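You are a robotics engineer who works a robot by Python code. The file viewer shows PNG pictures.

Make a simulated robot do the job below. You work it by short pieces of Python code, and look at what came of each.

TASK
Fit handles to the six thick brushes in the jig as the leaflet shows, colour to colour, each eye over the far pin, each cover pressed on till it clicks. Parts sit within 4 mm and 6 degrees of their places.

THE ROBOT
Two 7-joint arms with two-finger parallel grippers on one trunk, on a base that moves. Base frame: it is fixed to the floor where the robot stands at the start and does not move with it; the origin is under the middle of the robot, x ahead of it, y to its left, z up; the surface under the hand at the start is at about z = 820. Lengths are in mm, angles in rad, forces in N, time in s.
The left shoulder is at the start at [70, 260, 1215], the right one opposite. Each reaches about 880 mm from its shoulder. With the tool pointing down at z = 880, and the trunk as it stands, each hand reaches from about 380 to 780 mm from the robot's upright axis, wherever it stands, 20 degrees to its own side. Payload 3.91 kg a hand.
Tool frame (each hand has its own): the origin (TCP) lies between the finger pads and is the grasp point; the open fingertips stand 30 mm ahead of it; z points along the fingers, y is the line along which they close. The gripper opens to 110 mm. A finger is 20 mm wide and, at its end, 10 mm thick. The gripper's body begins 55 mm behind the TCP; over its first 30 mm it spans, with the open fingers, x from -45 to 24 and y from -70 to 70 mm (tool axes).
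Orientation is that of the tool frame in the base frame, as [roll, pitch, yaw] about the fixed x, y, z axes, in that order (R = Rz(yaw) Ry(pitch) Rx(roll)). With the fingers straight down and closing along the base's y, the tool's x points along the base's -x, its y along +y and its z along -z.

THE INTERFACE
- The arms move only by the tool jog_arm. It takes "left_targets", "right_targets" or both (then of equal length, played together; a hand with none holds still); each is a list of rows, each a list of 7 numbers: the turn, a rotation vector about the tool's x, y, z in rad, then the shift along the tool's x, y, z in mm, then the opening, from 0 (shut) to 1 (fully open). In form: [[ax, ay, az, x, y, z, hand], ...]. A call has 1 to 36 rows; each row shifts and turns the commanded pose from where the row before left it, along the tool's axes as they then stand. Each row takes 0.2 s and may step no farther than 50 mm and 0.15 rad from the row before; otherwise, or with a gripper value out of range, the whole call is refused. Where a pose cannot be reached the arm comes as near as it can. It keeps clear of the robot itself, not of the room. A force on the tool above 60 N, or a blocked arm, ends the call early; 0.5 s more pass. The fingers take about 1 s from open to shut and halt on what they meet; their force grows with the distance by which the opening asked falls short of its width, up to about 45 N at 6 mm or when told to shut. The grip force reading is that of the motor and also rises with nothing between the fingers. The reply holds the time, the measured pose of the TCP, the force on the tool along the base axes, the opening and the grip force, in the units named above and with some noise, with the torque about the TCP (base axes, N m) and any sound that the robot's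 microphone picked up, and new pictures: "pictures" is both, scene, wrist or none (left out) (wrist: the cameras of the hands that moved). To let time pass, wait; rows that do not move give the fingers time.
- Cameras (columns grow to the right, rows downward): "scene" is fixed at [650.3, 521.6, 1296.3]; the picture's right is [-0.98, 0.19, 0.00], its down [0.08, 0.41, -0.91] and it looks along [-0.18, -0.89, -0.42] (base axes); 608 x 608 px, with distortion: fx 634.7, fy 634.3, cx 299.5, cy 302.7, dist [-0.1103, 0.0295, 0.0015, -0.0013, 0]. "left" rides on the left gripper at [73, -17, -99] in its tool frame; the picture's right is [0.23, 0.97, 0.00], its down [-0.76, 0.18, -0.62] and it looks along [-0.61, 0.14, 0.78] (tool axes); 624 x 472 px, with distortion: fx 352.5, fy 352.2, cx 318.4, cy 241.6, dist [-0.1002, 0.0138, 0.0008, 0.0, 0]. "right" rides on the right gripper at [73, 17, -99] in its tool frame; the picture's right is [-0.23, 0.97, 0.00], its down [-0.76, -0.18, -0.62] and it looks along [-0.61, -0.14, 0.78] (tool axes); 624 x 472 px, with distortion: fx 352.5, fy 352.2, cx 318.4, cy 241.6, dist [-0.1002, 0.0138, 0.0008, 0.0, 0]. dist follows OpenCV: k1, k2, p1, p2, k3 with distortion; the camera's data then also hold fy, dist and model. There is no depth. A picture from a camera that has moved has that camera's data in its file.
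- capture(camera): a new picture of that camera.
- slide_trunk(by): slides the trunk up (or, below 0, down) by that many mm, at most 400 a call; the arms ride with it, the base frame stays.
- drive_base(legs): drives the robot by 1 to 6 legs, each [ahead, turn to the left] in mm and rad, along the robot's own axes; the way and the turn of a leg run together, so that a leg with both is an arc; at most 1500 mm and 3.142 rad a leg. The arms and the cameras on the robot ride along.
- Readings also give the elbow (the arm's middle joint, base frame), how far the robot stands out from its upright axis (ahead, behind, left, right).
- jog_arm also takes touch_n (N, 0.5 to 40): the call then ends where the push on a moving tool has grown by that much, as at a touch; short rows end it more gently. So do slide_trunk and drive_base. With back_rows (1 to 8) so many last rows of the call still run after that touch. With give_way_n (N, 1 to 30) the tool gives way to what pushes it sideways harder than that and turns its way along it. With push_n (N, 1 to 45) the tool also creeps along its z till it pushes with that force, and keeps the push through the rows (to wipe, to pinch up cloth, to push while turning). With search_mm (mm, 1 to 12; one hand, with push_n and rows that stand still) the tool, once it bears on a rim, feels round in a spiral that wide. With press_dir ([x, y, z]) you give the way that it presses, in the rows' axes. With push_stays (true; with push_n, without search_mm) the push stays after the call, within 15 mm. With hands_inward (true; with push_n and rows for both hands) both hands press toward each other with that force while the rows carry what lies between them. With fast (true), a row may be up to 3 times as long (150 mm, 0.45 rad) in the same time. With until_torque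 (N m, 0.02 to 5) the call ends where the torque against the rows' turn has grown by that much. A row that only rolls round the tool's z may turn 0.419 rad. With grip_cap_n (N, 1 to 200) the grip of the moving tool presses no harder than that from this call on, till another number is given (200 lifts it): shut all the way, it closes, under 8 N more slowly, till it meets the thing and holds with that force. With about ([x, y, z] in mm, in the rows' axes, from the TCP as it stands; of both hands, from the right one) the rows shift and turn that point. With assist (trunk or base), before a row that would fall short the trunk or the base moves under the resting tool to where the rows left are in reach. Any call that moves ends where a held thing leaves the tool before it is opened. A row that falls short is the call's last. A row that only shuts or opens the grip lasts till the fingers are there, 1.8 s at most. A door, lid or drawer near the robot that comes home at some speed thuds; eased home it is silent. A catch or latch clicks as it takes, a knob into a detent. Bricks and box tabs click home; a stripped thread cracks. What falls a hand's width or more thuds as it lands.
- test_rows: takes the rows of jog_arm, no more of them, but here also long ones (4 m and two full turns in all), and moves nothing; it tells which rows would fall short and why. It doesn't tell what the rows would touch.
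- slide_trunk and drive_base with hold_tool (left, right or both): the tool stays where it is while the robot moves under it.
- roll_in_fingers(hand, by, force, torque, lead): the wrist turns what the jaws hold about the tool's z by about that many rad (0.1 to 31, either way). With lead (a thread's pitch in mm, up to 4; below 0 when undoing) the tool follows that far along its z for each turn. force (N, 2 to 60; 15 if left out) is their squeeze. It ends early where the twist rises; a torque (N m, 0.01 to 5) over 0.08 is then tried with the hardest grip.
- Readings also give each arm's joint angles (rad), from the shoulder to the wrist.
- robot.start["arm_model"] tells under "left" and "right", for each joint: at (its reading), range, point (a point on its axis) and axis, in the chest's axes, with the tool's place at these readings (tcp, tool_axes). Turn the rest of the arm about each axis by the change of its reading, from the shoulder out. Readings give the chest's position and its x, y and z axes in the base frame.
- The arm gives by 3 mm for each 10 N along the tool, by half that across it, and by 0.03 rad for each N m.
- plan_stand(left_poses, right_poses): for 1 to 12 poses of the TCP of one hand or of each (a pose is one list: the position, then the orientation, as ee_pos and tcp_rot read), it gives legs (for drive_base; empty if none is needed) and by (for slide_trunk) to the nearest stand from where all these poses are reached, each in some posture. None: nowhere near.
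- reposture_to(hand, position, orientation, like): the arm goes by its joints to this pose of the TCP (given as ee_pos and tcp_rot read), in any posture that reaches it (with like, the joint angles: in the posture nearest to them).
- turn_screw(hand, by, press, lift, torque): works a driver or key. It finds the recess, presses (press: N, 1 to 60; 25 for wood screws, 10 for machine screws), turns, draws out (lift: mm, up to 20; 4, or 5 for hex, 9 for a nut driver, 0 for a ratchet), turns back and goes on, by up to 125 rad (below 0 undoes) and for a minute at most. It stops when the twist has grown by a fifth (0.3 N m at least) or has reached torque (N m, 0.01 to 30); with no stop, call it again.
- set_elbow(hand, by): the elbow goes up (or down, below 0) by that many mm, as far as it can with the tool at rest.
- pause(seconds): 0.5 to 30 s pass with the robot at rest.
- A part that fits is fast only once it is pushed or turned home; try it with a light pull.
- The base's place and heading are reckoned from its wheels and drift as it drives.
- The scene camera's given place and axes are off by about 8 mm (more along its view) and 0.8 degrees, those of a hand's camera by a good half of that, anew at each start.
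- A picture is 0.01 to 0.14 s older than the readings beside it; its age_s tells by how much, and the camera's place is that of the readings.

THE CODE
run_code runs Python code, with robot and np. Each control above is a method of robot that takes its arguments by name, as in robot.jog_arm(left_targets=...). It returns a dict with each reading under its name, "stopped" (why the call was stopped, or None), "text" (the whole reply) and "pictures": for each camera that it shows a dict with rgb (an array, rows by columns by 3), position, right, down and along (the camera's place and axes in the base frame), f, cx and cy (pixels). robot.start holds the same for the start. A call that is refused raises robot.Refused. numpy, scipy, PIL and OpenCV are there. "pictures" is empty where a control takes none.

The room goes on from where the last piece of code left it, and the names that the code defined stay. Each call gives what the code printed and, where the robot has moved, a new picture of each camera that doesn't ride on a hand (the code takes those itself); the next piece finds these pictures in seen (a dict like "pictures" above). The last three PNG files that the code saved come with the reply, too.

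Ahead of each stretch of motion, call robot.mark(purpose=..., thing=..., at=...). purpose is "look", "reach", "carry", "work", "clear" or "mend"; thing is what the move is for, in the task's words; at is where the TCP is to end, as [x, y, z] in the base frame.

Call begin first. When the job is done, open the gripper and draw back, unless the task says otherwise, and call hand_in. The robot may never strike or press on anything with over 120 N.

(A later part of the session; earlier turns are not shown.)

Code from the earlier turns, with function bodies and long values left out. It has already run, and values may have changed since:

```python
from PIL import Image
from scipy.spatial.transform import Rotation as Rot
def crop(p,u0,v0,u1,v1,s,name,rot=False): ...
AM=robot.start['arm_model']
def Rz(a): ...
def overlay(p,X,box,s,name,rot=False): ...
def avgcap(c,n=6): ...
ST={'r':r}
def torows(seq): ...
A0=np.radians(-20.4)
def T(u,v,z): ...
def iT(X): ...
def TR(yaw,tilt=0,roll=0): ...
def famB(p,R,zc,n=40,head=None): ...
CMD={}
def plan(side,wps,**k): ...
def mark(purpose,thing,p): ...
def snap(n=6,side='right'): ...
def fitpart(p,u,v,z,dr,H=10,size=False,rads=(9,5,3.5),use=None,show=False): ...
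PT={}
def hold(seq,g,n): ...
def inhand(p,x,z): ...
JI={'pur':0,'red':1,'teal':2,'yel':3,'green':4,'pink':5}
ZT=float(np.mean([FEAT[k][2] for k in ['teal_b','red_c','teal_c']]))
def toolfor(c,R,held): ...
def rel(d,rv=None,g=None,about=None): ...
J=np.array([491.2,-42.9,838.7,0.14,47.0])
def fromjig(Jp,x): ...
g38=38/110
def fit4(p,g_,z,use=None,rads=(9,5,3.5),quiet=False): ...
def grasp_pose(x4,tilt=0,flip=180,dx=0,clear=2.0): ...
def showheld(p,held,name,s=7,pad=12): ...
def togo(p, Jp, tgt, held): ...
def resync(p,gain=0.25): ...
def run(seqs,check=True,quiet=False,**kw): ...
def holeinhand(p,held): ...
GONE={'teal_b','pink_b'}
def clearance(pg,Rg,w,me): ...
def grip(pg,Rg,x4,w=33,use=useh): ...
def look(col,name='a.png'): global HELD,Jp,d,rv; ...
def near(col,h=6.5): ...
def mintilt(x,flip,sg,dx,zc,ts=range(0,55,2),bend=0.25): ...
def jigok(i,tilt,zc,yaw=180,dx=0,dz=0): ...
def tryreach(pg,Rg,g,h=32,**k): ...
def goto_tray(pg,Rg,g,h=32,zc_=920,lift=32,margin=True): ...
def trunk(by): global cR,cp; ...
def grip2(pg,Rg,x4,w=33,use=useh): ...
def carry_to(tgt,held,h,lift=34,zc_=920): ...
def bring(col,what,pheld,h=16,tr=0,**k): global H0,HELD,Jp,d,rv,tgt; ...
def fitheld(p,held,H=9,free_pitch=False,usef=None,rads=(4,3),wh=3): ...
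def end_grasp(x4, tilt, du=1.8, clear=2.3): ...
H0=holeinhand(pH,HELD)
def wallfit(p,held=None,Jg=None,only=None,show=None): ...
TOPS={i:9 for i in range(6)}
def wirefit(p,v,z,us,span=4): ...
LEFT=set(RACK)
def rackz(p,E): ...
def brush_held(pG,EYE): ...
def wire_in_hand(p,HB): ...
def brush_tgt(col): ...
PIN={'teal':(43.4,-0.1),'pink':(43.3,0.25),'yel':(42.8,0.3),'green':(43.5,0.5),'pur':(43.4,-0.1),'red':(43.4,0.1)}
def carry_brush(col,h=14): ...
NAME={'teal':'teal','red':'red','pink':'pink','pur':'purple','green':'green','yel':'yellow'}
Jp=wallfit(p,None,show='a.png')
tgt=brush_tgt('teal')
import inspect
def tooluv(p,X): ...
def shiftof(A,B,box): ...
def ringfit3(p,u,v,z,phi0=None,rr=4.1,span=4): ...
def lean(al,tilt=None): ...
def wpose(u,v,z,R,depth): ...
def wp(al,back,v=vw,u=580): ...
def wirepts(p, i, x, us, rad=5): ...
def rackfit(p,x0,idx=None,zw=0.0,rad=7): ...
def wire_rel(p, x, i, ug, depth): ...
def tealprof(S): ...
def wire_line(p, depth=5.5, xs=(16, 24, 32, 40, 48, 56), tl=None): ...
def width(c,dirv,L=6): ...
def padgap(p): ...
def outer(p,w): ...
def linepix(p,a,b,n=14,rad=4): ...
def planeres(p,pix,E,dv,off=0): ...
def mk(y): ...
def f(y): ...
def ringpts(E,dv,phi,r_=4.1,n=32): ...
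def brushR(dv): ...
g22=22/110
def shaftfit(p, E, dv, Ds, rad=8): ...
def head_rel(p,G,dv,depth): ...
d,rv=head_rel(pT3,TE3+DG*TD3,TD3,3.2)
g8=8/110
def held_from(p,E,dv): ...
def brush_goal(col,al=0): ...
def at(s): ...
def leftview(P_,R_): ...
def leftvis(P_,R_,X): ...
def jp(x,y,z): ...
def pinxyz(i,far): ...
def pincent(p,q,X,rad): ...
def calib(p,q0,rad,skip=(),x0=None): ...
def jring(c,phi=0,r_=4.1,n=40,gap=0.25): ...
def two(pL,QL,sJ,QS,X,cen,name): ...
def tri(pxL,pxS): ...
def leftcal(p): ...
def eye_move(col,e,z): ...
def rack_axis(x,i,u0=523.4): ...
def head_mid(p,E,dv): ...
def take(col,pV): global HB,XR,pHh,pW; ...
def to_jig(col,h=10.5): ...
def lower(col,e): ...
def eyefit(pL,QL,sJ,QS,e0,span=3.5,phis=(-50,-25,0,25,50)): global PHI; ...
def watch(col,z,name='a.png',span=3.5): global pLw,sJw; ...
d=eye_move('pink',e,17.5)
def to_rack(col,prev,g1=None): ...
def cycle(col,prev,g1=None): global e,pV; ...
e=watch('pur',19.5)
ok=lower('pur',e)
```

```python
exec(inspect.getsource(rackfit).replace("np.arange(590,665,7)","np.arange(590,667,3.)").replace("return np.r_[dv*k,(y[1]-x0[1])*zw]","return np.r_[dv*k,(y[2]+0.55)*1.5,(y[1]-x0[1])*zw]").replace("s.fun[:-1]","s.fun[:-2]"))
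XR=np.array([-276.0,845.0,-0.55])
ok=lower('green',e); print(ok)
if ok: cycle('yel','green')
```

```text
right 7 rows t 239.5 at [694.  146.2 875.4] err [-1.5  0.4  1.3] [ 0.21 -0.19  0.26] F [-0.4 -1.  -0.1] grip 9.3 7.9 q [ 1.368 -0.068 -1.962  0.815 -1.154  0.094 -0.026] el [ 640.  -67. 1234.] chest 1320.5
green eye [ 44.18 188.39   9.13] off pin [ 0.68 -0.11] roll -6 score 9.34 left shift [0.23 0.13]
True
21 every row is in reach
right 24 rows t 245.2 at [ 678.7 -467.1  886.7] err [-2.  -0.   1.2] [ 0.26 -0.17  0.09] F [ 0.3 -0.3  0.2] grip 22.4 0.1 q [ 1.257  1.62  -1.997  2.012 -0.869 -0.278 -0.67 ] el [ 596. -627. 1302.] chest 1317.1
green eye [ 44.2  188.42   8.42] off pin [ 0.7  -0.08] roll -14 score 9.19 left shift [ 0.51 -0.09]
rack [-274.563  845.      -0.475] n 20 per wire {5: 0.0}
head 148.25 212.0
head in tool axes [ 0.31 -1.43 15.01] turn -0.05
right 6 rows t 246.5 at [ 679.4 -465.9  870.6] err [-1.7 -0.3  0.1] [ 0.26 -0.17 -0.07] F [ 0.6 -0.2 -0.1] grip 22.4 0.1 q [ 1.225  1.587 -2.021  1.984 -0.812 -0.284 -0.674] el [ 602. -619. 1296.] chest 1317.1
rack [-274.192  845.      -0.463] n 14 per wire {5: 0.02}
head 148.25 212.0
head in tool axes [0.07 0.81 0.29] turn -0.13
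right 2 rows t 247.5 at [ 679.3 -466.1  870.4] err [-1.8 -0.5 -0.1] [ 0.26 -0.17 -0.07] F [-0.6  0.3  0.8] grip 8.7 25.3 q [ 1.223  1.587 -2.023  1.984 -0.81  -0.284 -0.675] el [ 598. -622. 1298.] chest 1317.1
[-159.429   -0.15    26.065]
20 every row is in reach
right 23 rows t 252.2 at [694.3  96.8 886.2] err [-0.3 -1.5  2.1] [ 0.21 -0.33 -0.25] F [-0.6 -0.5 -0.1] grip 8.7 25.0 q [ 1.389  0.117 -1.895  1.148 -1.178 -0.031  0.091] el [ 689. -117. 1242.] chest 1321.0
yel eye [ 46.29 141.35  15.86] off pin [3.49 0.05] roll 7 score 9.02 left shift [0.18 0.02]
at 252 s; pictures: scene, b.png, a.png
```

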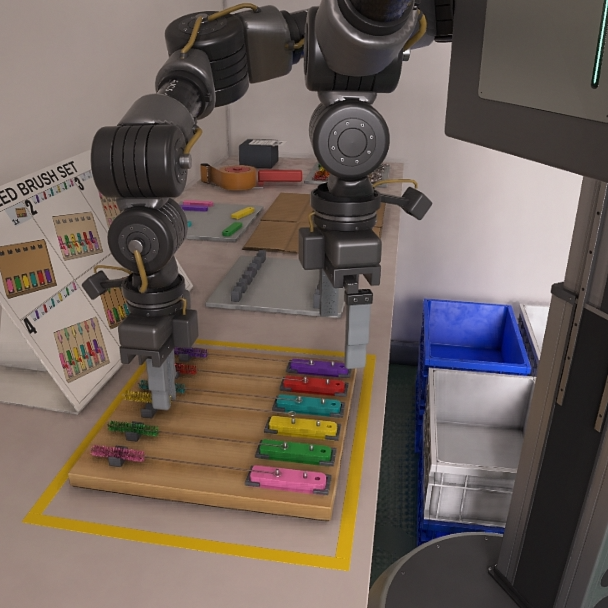

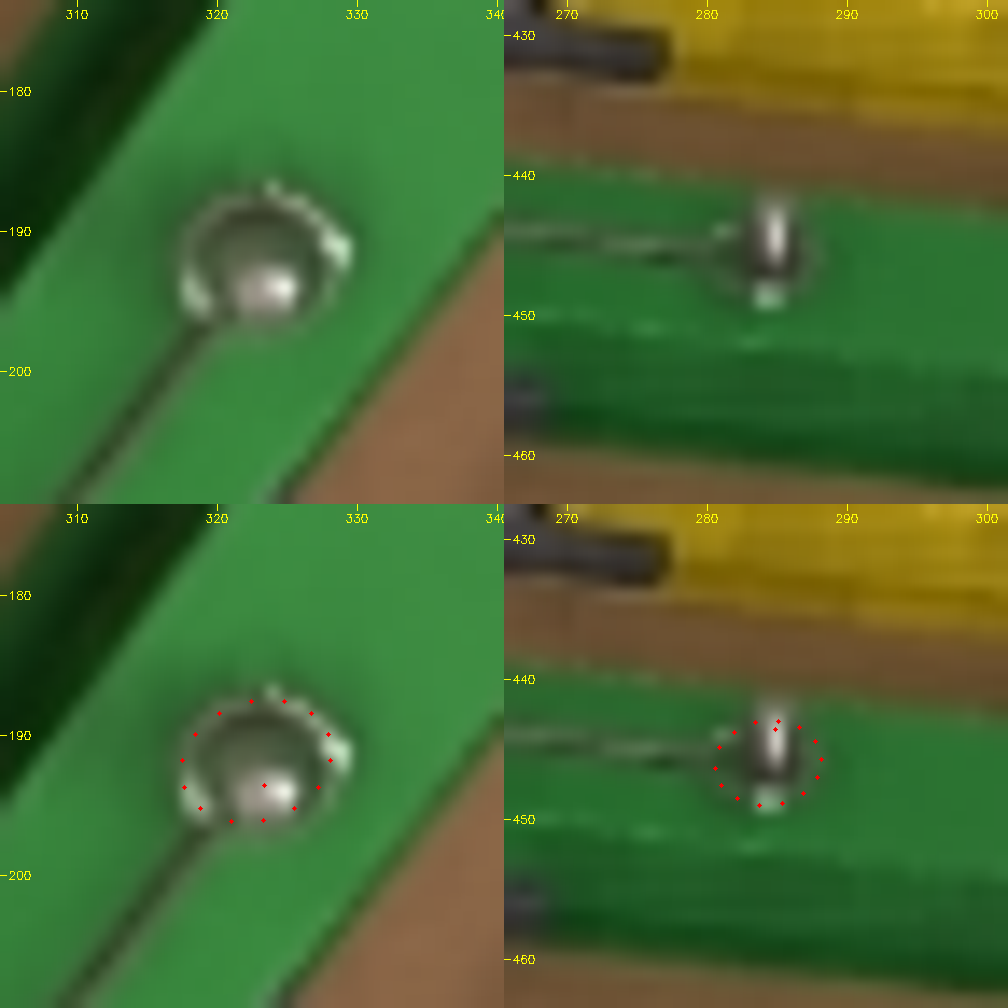

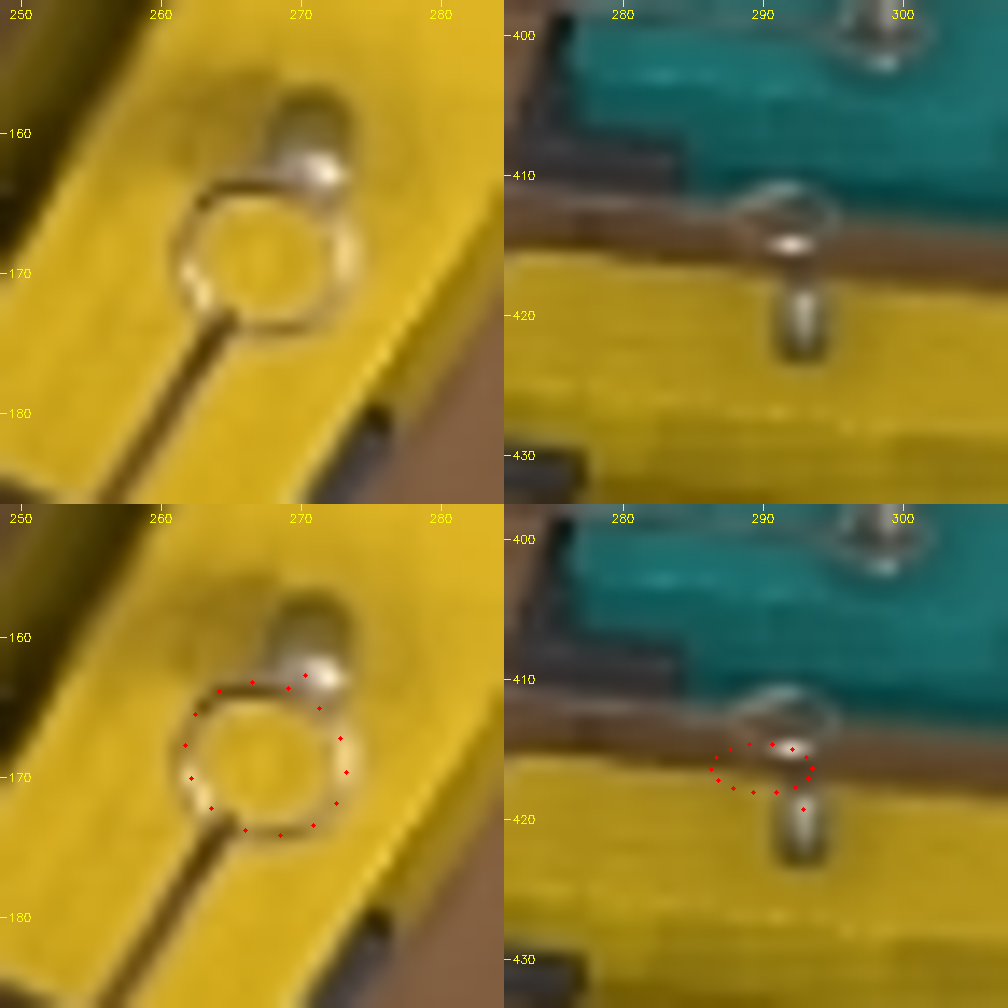

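```python
e,res=tri(np.array([267.4,168.8])-[0.18,0.02],np.array([291.5,412.9])); print(e,res)
w=rel(eye_move('yel',e,15.8)); mark('carry','yellow brush',w[0]); run({'right':hold(plan('right',[(*w,3)],smooth=False),g8,3)}); e=watch('yel',15.8,span=0.9)
```

```text
[ 44.221 140.672  20.468] [-0.105  0.136  0.241  0.147]
right 5 rows t 253.3 at [691.2  98.8 881.4] err [-2. -0.  2.] [ 0.21 -0.33 -0.25] F [ 0.5 -0.2 -0.6] grip 8.7 24.8 q [ 1.381  0.112 -1.899  1.136 -1.171 -0.033  0.087] el [ 686. -116. 1240.] chest 1321.0
yel eye [ 42.84 141.45  15.33] off pin [0.04 0.15] roll 0 score 9.22 left shift [0.21 0.01]
at 253 s; pictures: scene, a.png
```

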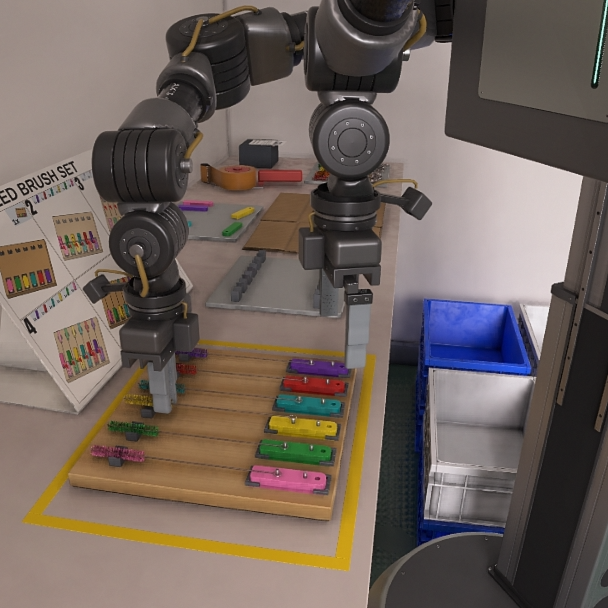

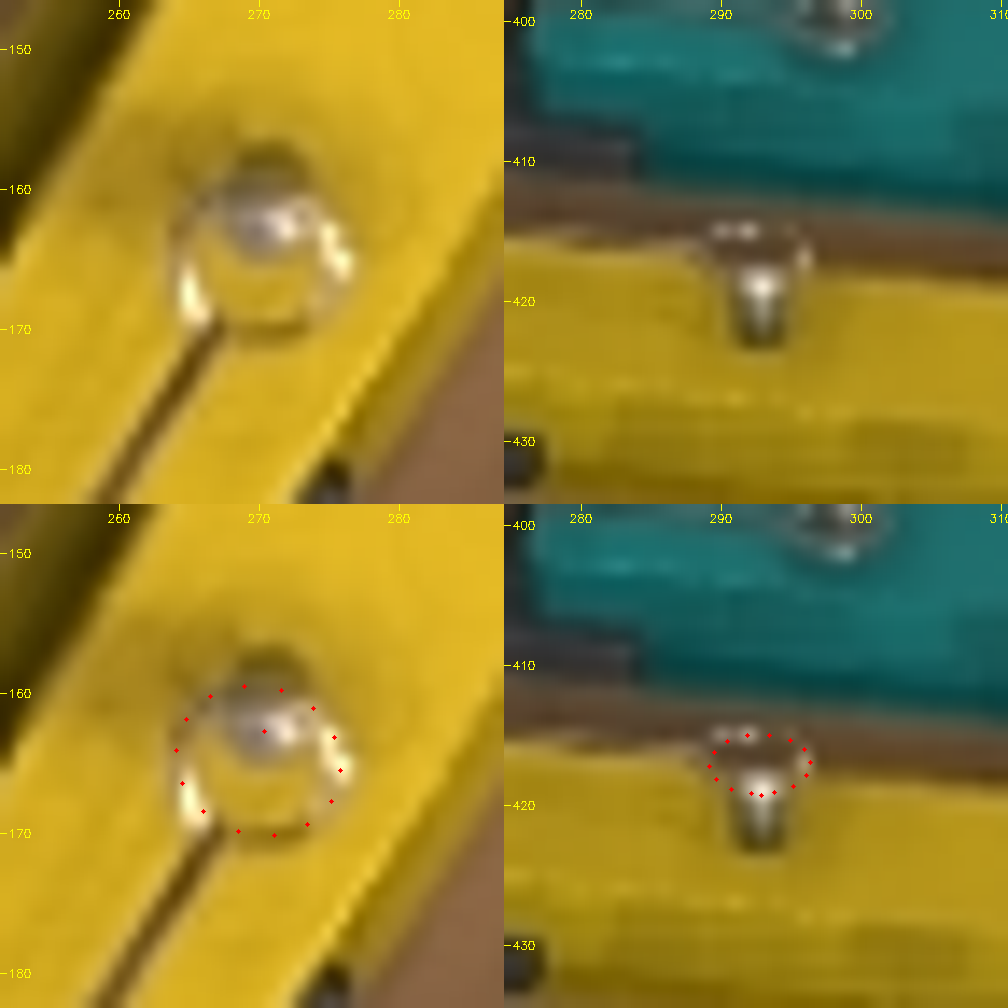

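```python
ok=lower('yel',e); print(ok)
pLa=avgcap('left',12); crop(pLa,40,0,440,270,3.2,'b.png')
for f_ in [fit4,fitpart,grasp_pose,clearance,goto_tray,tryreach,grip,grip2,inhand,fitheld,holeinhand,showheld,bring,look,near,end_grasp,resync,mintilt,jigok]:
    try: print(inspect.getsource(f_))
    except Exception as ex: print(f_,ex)
print(PT,GONE,TOPS)
```

```text
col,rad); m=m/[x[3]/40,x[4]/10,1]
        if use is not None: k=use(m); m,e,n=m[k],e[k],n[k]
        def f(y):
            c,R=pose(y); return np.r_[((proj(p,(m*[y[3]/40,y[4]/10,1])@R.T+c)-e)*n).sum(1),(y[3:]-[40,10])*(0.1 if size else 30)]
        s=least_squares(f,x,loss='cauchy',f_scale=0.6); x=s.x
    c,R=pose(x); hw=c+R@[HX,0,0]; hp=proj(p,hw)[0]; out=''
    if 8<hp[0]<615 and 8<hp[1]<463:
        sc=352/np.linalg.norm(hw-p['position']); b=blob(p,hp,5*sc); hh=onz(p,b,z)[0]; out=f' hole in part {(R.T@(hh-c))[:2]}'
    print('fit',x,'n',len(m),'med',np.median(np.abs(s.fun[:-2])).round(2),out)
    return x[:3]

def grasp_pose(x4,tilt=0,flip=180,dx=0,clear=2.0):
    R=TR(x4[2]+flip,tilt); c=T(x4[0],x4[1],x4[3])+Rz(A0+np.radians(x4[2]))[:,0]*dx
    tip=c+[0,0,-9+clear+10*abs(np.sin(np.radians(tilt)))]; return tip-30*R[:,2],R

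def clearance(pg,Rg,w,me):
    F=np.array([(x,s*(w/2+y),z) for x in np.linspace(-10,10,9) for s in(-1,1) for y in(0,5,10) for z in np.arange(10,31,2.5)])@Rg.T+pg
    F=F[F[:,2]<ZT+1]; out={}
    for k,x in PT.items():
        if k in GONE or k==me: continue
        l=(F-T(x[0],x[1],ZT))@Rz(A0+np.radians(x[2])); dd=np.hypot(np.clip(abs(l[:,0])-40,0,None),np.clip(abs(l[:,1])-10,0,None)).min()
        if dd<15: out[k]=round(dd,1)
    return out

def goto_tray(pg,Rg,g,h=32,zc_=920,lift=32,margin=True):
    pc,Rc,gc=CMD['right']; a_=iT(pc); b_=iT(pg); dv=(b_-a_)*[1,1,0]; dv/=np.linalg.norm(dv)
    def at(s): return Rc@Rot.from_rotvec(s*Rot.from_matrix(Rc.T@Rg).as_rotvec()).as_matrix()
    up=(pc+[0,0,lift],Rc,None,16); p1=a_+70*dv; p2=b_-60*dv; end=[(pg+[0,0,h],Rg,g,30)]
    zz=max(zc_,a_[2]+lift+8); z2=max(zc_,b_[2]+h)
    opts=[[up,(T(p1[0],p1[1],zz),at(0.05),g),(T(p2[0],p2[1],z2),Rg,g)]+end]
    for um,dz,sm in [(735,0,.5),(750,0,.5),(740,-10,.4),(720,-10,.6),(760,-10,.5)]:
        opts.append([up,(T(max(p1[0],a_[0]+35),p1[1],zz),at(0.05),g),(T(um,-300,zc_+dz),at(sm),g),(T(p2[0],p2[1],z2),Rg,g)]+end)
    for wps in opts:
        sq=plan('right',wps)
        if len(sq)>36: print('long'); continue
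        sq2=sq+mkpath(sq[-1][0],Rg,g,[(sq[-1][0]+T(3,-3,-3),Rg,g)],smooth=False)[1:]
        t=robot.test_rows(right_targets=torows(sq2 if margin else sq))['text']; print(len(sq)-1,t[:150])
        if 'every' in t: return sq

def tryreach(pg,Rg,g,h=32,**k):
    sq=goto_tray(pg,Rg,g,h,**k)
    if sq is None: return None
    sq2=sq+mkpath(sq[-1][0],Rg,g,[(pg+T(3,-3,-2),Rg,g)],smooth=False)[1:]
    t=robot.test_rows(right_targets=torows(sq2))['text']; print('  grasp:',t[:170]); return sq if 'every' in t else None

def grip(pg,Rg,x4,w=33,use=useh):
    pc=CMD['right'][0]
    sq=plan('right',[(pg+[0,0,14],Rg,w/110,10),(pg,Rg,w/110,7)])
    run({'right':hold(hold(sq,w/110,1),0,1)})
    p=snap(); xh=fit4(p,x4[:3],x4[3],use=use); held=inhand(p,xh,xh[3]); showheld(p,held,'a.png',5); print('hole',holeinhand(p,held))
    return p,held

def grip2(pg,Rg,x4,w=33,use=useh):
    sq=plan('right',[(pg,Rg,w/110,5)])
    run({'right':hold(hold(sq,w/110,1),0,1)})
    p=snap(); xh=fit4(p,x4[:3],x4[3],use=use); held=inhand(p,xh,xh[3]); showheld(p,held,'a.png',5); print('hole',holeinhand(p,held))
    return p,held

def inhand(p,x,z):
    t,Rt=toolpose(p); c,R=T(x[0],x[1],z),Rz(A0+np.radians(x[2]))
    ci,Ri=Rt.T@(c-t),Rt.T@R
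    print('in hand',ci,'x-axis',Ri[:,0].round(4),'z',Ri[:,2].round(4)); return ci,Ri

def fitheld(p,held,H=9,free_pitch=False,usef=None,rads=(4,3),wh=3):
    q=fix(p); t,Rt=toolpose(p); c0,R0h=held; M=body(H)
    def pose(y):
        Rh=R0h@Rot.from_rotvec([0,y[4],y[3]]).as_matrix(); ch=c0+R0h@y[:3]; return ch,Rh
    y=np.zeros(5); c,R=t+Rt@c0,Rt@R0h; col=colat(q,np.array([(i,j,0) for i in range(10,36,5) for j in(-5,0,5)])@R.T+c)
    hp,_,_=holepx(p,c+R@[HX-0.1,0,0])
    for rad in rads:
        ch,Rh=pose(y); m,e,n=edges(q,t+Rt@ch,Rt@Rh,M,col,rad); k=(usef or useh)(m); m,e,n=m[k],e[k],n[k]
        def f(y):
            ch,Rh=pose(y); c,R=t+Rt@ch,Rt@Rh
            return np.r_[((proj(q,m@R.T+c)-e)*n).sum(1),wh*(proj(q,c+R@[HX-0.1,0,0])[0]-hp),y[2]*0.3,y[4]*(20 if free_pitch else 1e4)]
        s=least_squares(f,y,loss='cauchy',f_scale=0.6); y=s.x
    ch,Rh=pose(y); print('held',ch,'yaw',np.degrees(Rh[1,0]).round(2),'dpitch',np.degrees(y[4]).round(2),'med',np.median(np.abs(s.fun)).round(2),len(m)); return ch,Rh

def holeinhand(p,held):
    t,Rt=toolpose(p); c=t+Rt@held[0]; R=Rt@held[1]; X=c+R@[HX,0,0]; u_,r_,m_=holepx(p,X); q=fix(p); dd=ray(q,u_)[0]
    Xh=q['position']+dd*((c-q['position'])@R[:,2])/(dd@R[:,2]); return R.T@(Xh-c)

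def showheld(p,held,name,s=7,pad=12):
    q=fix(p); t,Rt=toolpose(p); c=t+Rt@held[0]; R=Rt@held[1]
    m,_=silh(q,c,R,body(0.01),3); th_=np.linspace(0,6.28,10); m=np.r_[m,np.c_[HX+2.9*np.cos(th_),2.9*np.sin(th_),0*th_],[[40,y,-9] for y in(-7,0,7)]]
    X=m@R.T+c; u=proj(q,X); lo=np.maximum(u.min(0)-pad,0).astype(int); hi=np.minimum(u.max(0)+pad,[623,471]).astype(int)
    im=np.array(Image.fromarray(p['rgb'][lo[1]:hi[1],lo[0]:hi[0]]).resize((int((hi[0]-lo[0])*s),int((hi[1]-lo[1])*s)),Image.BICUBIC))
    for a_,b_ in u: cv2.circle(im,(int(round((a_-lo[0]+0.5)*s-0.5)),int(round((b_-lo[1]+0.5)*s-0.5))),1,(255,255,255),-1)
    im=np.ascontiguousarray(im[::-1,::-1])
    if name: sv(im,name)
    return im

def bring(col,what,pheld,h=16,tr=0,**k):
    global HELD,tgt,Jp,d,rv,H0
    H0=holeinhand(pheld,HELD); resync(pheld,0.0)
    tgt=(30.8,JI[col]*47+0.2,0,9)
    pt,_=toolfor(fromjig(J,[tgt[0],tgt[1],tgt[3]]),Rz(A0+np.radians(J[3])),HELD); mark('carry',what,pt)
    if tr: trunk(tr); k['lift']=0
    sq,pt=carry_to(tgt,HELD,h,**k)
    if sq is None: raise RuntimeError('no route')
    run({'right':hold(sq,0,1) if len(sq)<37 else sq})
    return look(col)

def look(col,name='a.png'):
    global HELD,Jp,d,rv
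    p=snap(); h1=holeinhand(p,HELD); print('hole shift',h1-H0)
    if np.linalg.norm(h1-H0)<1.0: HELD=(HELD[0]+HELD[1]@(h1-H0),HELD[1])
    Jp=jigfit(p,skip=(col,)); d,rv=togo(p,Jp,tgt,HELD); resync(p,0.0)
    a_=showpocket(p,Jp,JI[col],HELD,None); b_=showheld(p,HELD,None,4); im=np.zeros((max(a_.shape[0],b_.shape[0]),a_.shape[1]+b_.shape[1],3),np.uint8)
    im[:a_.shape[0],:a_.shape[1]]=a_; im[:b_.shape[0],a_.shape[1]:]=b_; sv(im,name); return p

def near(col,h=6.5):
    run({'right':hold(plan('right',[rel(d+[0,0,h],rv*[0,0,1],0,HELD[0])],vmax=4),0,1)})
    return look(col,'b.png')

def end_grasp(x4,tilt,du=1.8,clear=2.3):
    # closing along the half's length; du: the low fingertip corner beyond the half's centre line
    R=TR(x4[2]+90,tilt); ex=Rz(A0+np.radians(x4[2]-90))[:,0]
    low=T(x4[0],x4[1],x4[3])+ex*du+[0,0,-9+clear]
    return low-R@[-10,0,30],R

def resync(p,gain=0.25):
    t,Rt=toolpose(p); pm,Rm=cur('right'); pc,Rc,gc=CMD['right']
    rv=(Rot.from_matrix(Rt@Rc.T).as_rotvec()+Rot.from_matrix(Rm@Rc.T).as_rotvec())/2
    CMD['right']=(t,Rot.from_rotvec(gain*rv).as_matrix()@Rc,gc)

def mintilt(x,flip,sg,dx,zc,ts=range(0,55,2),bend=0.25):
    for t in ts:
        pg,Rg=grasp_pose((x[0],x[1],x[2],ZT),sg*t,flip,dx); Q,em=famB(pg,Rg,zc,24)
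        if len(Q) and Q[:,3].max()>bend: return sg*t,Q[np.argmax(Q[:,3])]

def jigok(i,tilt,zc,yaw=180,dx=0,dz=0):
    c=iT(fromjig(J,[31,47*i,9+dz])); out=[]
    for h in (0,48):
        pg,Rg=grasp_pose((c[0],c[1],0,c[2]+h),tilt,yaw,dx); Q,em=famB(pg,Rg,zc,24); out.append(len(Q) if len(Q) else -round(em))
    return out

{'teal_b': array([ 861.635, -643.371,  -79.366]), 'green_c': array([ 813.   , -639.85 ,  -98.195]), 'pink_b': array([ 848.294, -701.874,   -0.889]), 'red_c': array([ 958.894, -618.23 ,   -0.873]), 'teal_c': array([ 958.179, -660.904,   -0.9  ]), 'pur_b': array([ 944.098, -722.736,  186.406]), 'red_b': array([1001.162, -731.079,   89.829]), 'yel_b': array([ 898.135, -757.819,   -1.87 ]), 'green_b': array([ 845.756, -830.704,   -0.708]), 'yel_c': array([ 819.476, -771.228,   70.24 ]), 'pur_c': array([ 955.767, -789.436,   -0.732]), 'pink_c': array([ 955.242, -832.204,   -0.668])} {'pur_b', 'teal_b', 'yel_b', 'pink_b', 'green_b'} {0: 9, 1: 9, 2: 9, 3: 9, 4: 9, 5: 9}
at 255 s; pictures: scene, a.png, b.png
```

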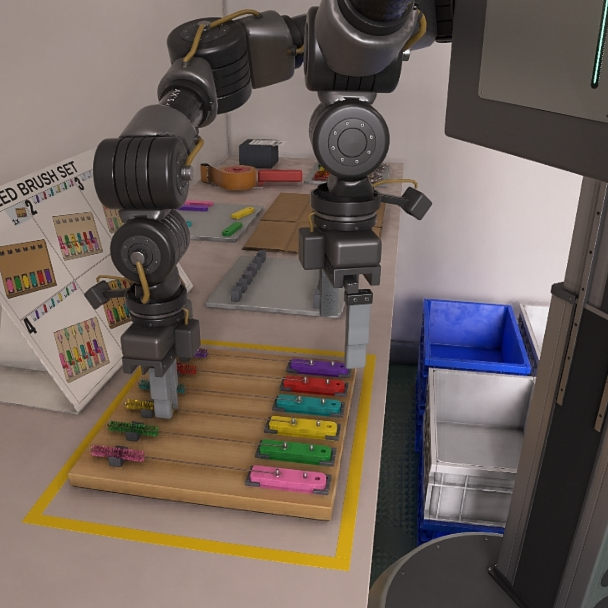

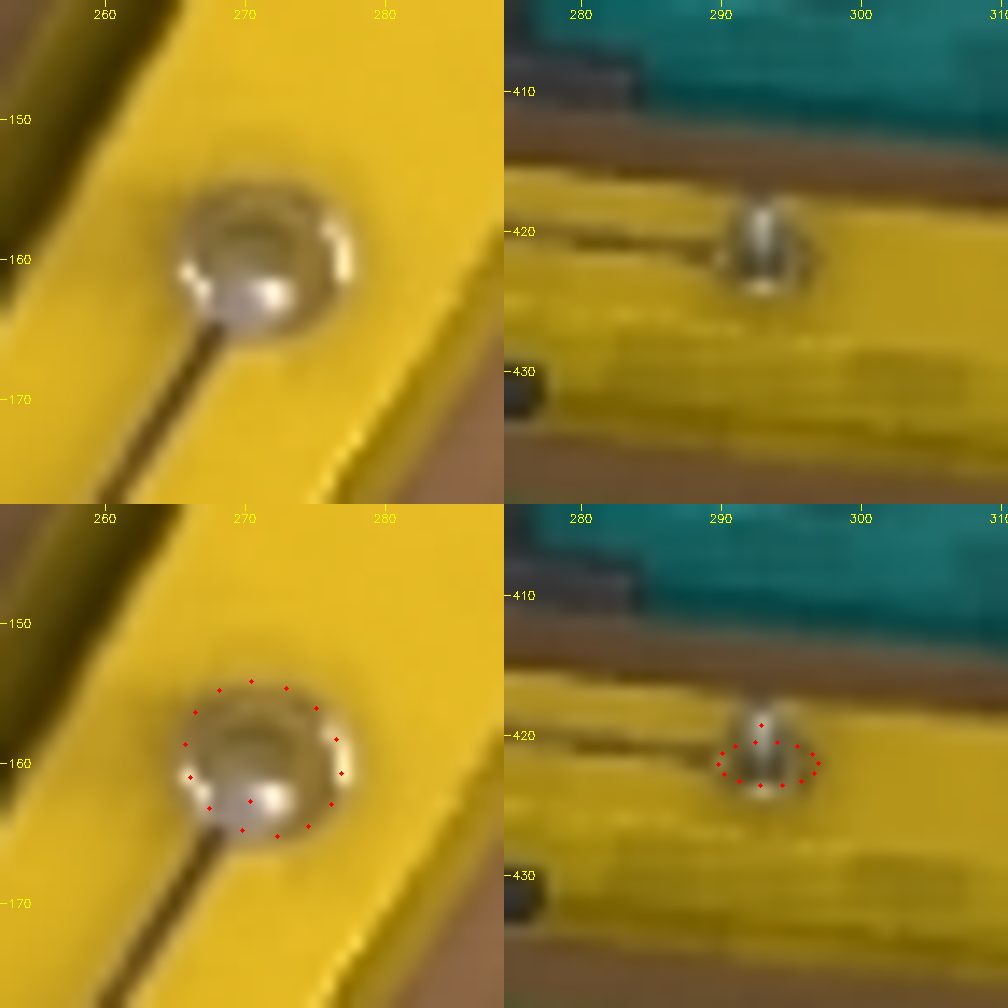

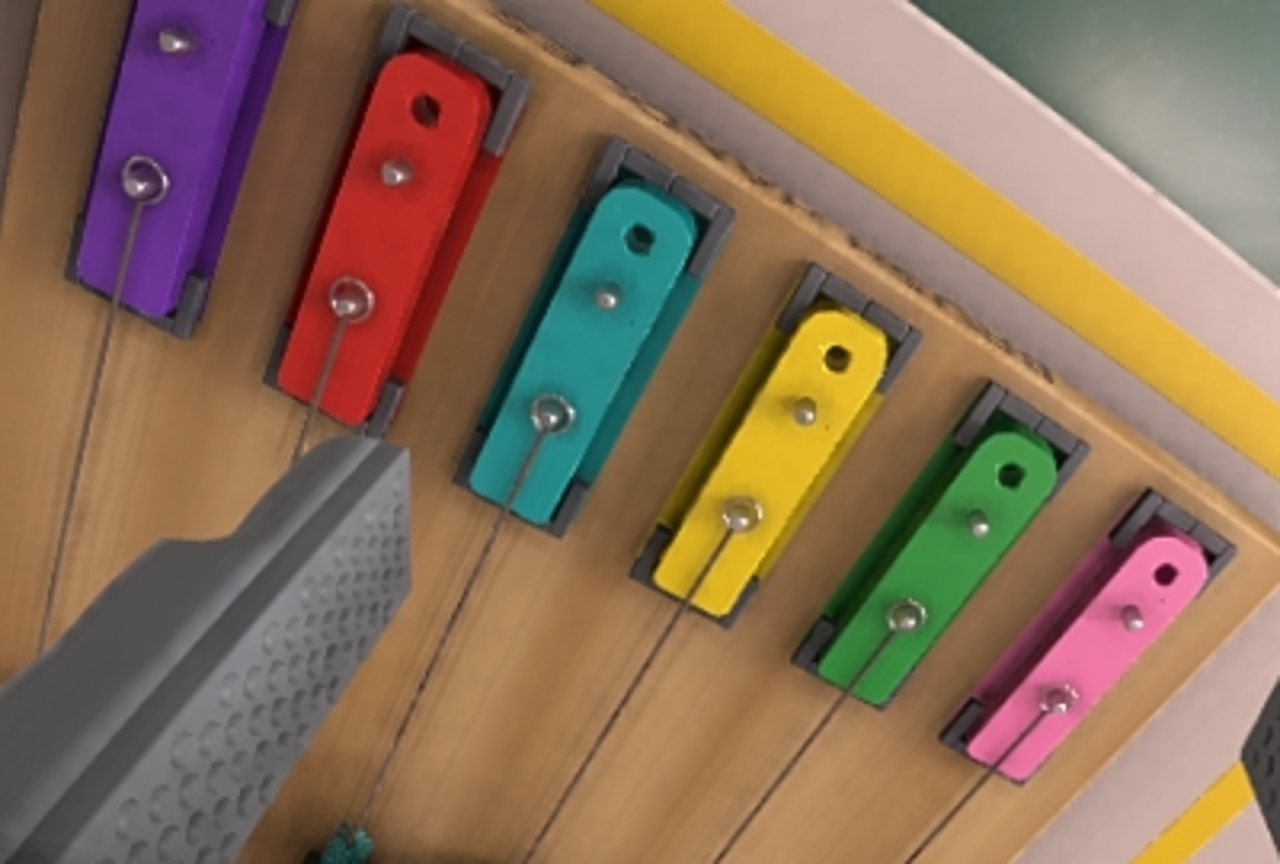

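```python
GONE.add('red_b')
def bq(pg,Rg,zc):
    Q,em=famB(pg,Rg,zc,30)
    if not len(Q): return 'x%d'%em
    lo,hi=np.array(AM['right']['range']).T; mg=np.minimum(Q-lo,hi-Q).min(1); k=np.argmax(mg); return '%.2f(q4 %.2f q7 %.2f)'%(mg[k],Q[k,3],Q[k,6])
for k,tilts in (('green_c',(0,)),('yel_c',(0,-10,10)),('red_c',(-12,-18)),('teal_c',(-15,-20)),('pur_c',(-25,-30)),('pink_c',(-25,-32,-38))):
    x=PT[k]
    for tl in tilts:
        for dx in ((0,) if k in('green_c','yel_c') else (0,-12)):
            pg,Rg=grasp_pose((*x,ZT),tl,180,dx); print(k,tl,dx,[bq(pg,Rg,zc) for zc in (1100,1150,1200,1250)])
```

```text
green_c 0 0 ['x74', '0.11(q4 1.25 q7 0.33)', '0.20(q4 1.21 q7 0.32)', '0.43(q4 1.18 q7 0.39)']
yel_c 0 0 ['x11', 'x6', '0.13(q4 0.46 q7 -2.88)', '0.29(q4 0.40 q7 -2.71)']
yel_c -10 0 ['0.07(q4 0.17 q7 -1.15)', '0.08(q4 0.14 q7 -2.92)', '0.27(q4 0.33 q7 -2.74)', 'x43']
yel_c 10 0 ['x7', '0.02(q4 0.22 q7 2.98)', '0.09(q4 0.57 q7 -2.91)', '0.27(q4 0.57 q7 -2.71)']
red_c -12 0 ['0.21(q4 0.73 q7 -1.52)', '0.34(q4 0.75 q7 -1.46)', '0.43(q4 0.74 q7 -1.38)', '0.60(q4 0.63 q7 -1.36)']
red_c -12 -12 ['0.19(q4 0.83 q7 -1.50)', '0.31(q4 0.84 q7 -1.46)', '0.45(q4 0.84 q7 -1.37)', '0.61(q4 0.76 q7 -1.33)']
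red_c -18 0 ['0.24(q4 0.95 q7 -1.47)', '0.40(q4 0.96 q7 -1.42)', '0.58(q4 0.95 q7 -1.34)', '0.45(q4 0.90 q7 -1.20)']
red_c -18 -12 ['0.19(q4 1.01 q7 -1.48)', '0.38(q4 1.04 q7 -1.41)', '0.56(q4 1.03 q7 -1.33)', '0.61(q4 0.97 q7 -1.24)']
teal_c -15 0 ['0.24(q4 0.58 q7 -1.67)', '0.36(q4 0.61 q7 -1.61)', '0.55(q4 0.61 q7 -1.48)', '0.50(q4 0.53 q7 -1.37)']
teal_c -15 -12 ['0.20(q4 0.72 q7 -1.63)', '0.37(q4 0.75 q7 -1.55)', '0.51(q4 0.72 q7 -1.50)', '0.60(q4 0.63 q7 -1.44)']
teal_c -20 0 ['0.26(q4 0.80 q7 -1.63)', '0.45(q4 0.84 q7 -1.53)', '0.63(q4 0.82 q7 -1.43)', '0.72(q4 0.75 q7 -1.35)']
teal_c -20 -12 ['0.21(q4 0.87 q7 -1.64)', '0.41(q4 0.92 q7 -1.53)', '0.60(q4 0.90 q7 -1.45)', '0.48(q4 0.88 q7 -1.23)']
pur_c -25 0 ['0.06(q4 0.09 q7 -1.27)', '0.20(q4 0.24 q7 -1.00)', 'x14', 'x54']
pur_c -25 -12 ['0.09(q4 0.19 q7 -1.53)', '0.27(q4 0.32 q7 -1.35)', 'x198', 'x44']
pur_c -30 0 ['0.23(q4 0.26 q7 -1.65)', '0.37(q4 0.43 q7 -1.37)', 'x32', 'x42']
pur_c -30 -12 ['0.26(q4 0.29 q7 -1.83)', '0.46(q4 0.50 q7 -1.53)', '0.30(q4 0.50 q7 -0.84)', 'x35']
pink_c -25 0 ['x35', 'x38', 'x73', 'x72']
pink_c -25 -12 ['x22', 'x40', 'x70', 'x65']
pink_c -32 0 ['x19', 'x22', 'x48', 'x58']
pink_c -32 -12 ['0.19(q4 0.23 q7 -1.11)', 'x79', 'x86', 'x51']
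pink_c -38 0 ['0.29(q4 0.33 q7 -1.29)', 'x76', 'x37', 'x48']
pink_c -38 -12 ['0.32(q4 0.35 q7 -1.59)', 'x12', 'x31', 'x41']
at 255 s; pictures: none, as the robot has not moved
```

```python
pc,Rc,gc=CMD['right']; g34=34/110
pg,Rg=grasp_pose((*PT['green_c'],ZT),0,180); print(iT(pg),clearance(pg,Rg,36,'green_c'))
DT=1250-ST['r']['chest position'][2]; ph=pg+[0,0,32-DT]; b_=iT(ph); a_=iT(pc)
def at(s): return Rc@Rot.from_rotvec(s*Rot.from_matrix(Rc.T@Rg).as_rotvec()).as_matrix()
sq=plan('right',[(pc+[0,0,24],Rc,g22,12),(T(a_[0]+3,a_[1]-45,915),Rc,g22,35),(T(730,-300,945),at(0.5),g22),(T(b_[0]-10,b_[1]+50,b_[2]),Rg,g22),(ph,Rg,g22,30)])
sq=[(p_,R_,g22 if k<8 else g38) for k,(p_,R_,_) in enumerate(sq)]
PLK=T(270,390,1190); RLK=TR(70)
sqL=plan('left',[(PLK,RLK,1.0)],vmax=25); sqL=[sqL[0]]*3+sqL
n=max(len(sq),len(sqL)); rows={s:torows(hold(q_,q_[-1][2],n-len(q_))) for s,q_ in (('right',sq),('left',sqL))}
t=robot.test_rows(left_targets=rows['left'],right_targets=rows['right'])['text']; print(n,t)
if 'every' in t:
    mark('clear','yellow brush',pc+[0,0,24]); run({'right':[(pc,Rc,gc),(pc,Rc,g22)]},quiet=True)
    mark('reach','green cover',pg+[0,0,32]); run({'right':sq,'left':sqL}); trunk(1250-ST['r']['chest position'][2])
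    p=snap(); x4=fit4(p,PT['green_c'],ZT); Image.fromarray(p['rgb']).resize((1248,944),Image.BICUBIC).save('a.png')
    sB=avgcap('scene',14); overlay(sB,None,(70,335,370,515),4,'b.png');
```

```text
[ 813.    -639.85   859.631] {}
23 every row is in reach
right 22 rows t 260.2 at [ 811.6 -639.8  963.1] err [-1.4  0.   0.5] [ 0.26 -0.19  0.11] F [ 0.4 -0.7  0.7] grip 38.0 0.1 q [ 1.4    1.646 -1.812  1.22  -1.182  0.154  0.349] el [ 590. -632. 1312.] chest 1319.7
left 22 rows t 260.2 at [ 271.5  388.4 1189.8] err [ 1.5 -1.6 -0.2] [-0.09 -0.07 -0.06] F [ 0.8 -0.4  0. ] grip 110.0 0.1 q [ 2.457  0.974 -2.251  2.279 -1.34   0.41  -2.911] el [  40.  447. 1484.] chest 1319.7
trunk 1252.7 t 261.6 at [ 813.3 -640.   894.6] F [-0.7 -0.8  0.7] q [ 1.491  1.644 -1.899  1.213 -1.182  0.147  0.344] None
fit4 [ 812.266 -640.355  -98.133  837.421] n 85 med 0.23
at 262 s; pictures: scene, a.png, b.png
```

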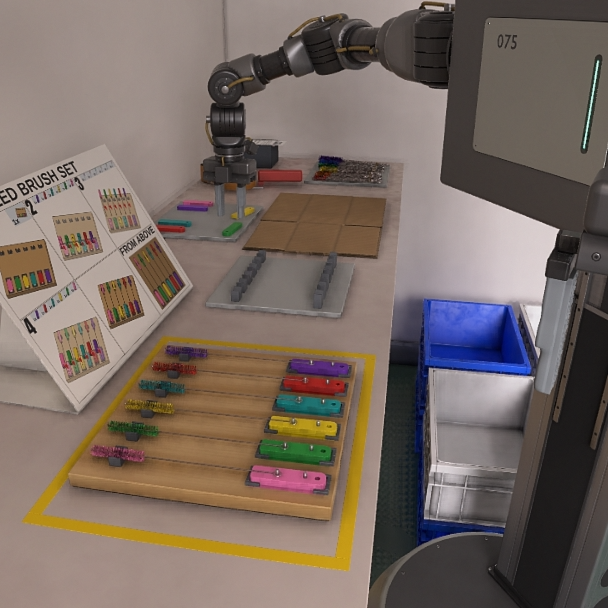

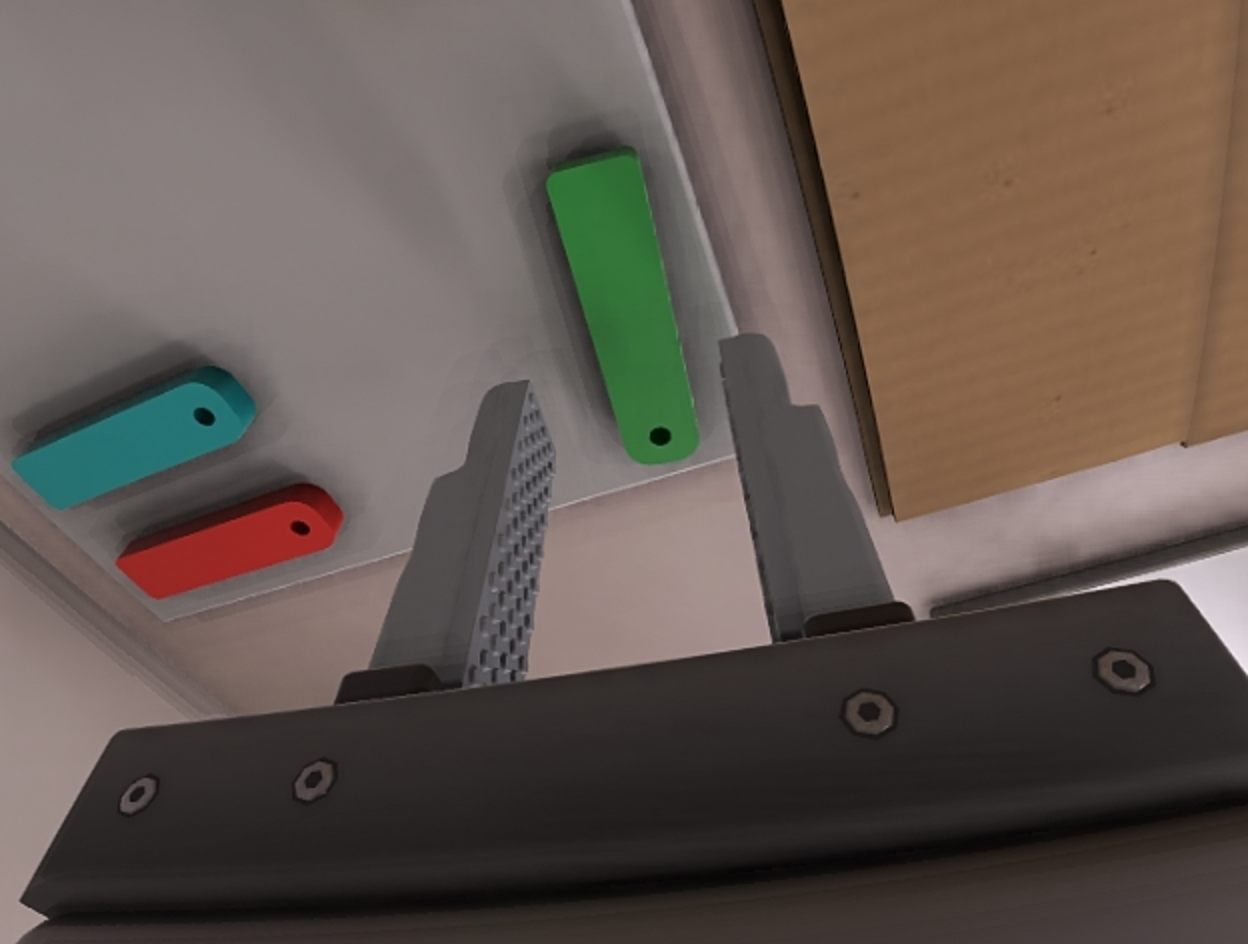

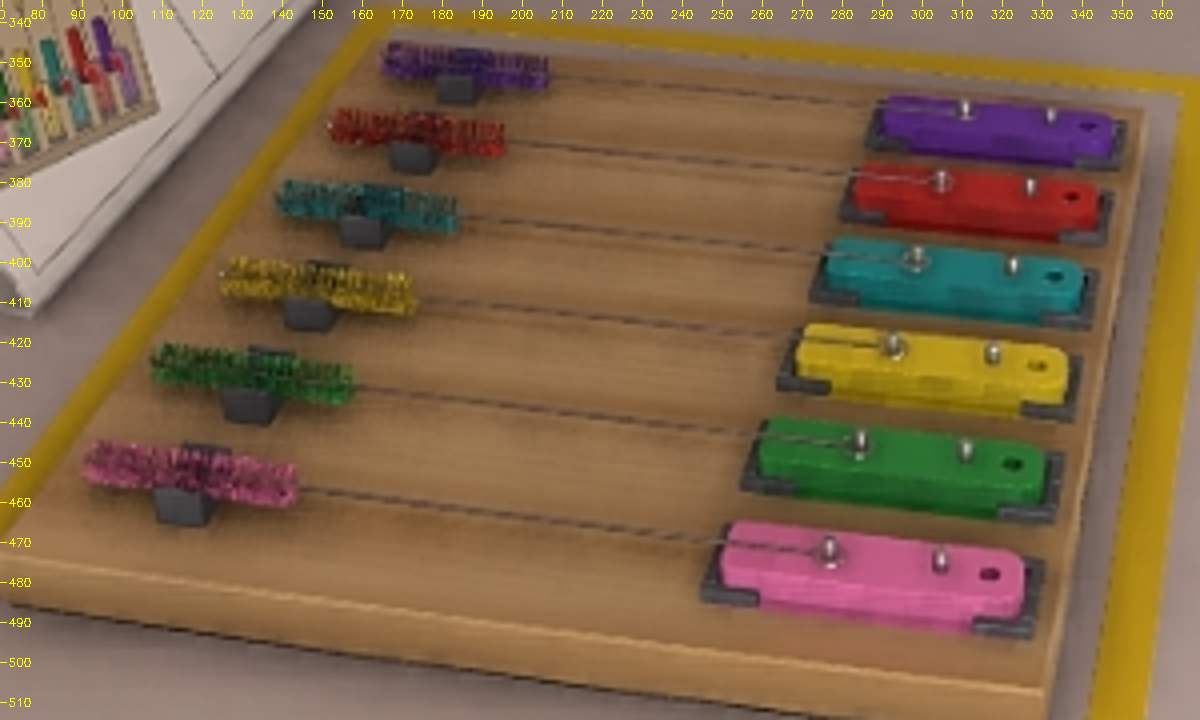

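```python
resync(p,0.0); pg,Rg=grasp_pose(x4,0,180,-2.7,1.8); print(iT(pg))
mark('reach','green cover',pg); pH,HELD=grip(pg,Rg,x4,34)
```

```text
[ 812.648 -637.682  860.221]
right 8 rows t 264.0 at [ 812.7 -639.2  859.9] err [ 0.  -1.5 -0.3] [ 0.21 -0.18  0.05] F [ 0.5 -0.4  0.1] grip 19.3 45.2 q [ 1.408  1.597 -1.988  1.194 -1.021  0.209  0.401] el [ 602. -618. 1238.] chest 1252.6
fit4 [ 812.816 -640.876  -98.957  836.68 ] n 47 med 0.27
in hand [ 2.942 -0.168 22.598] x-axis [ 1.     0.014 -0.006] z [-0.006 -0.003 -1.   ]
hole [-30.604  -0.028   0.   ]
at 264 s; pictures: scene, a.png
```

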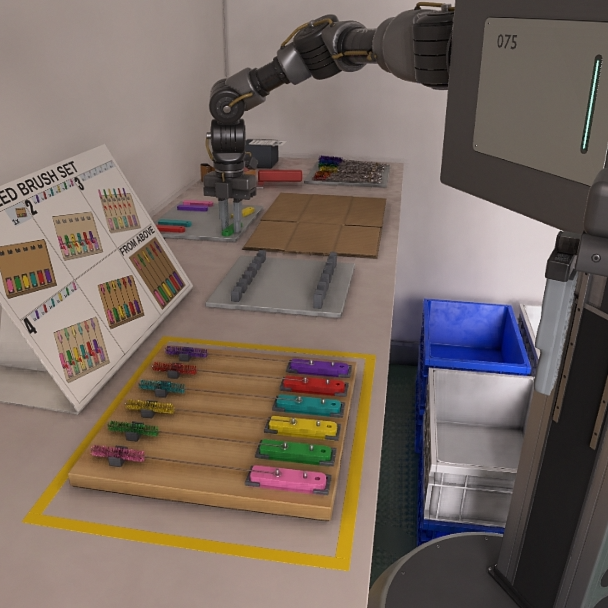

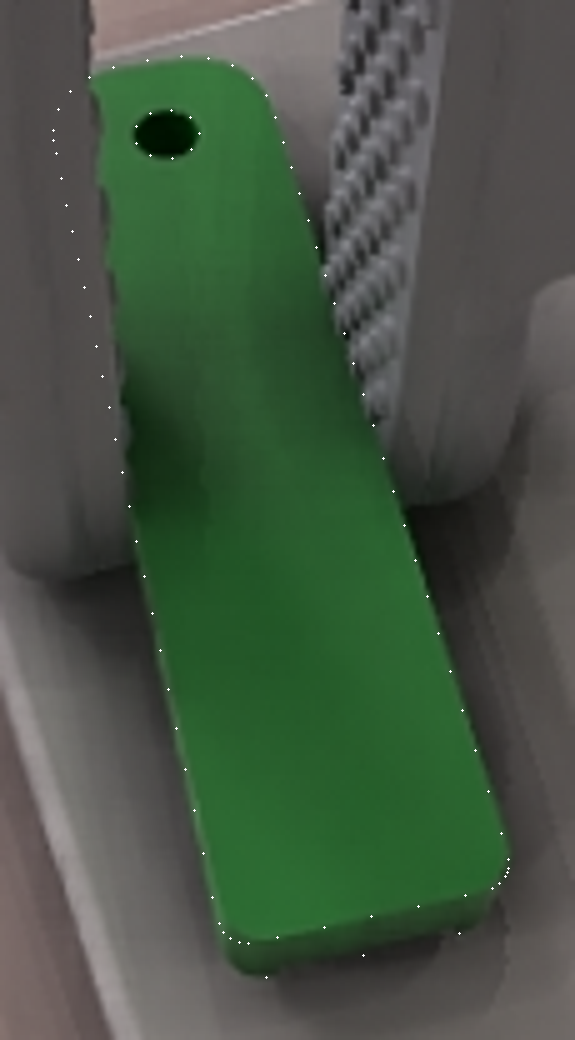

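```python
def ctgt(col): return (PIN[col][0]-12.4,47*JI[col]+PIN[col][1],0,18.0)
def bringc(col,pheld,h=15,tr=0,**k):
    global tgt,H0
    H0=holeinhand(pheld,HELD); resync(pheld,0.0); tgt=ctgt(col)
    pt,_=toolfor(fromjig(J,[tgt[0],tgt[1],tgt[3]]),Rz(A0+np.radians(J[3])),HELD); mark('carry',NAME[col]+' cover',pt+[0,0,h])
    if tr: trunk(tr); k['lift']=0
    sq,pt=carry_to(tgt,HELD,h,**k)
    if sq is None: raise RuntimeError('no route')
    run({'right':hold(sq,0,min(3,37-len(sq)))})
    return lookc(col)
def lookc(col,name='a.png',refit=True):
    global HELD,Jp,d,rv
    p=snap(8); h1=holeinhand(p,HELD); print('hole shift',h1-H0)
    if refit:
        h2=fitheld(p,HELD); print('  change',(h2[0]-HELD[0]).round(2),np.degrees(h2[1][1,0]-HELD[1][1,0]).round(2))
    Jp=wallfit(p,HELD,show=name); d,rv=togo(p,Jp,tgt,HELD); showheld(p,HELD,'b.png',5)
    return p
pJ=bringc('green',pH)
```

```text
27 every row is in reach
right 30 rows t 270.1 at [517.2 145.6 895.5] err [-1.9  0.2  1.2] [ 0.33 -0.34 -0.07] F [-0.5  0.4  0.1] grip 19.3 44.8 q [ 1.607 -0.136 -1.969  1.555 -1.164  0.038  0.712] el [ 632.  -44. 1255.] chest 1251.9
hole shift [-0.046 -0.015  0.   ]
held [ 1.671 -0.616 24.253] yaw 0.33 dpitch 0.0 med 0.31 37
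  change [-1.27 -0.45  1.65] -0.45
walls [490.811 -42.706 838.259   0.183  -0.09 ] n 111 med 0.08
to go [  0.142   0.811 -16.476] turn [-0.255  0.258  0.119]
at 270 s; pictures: scene, a.png, b.png
```

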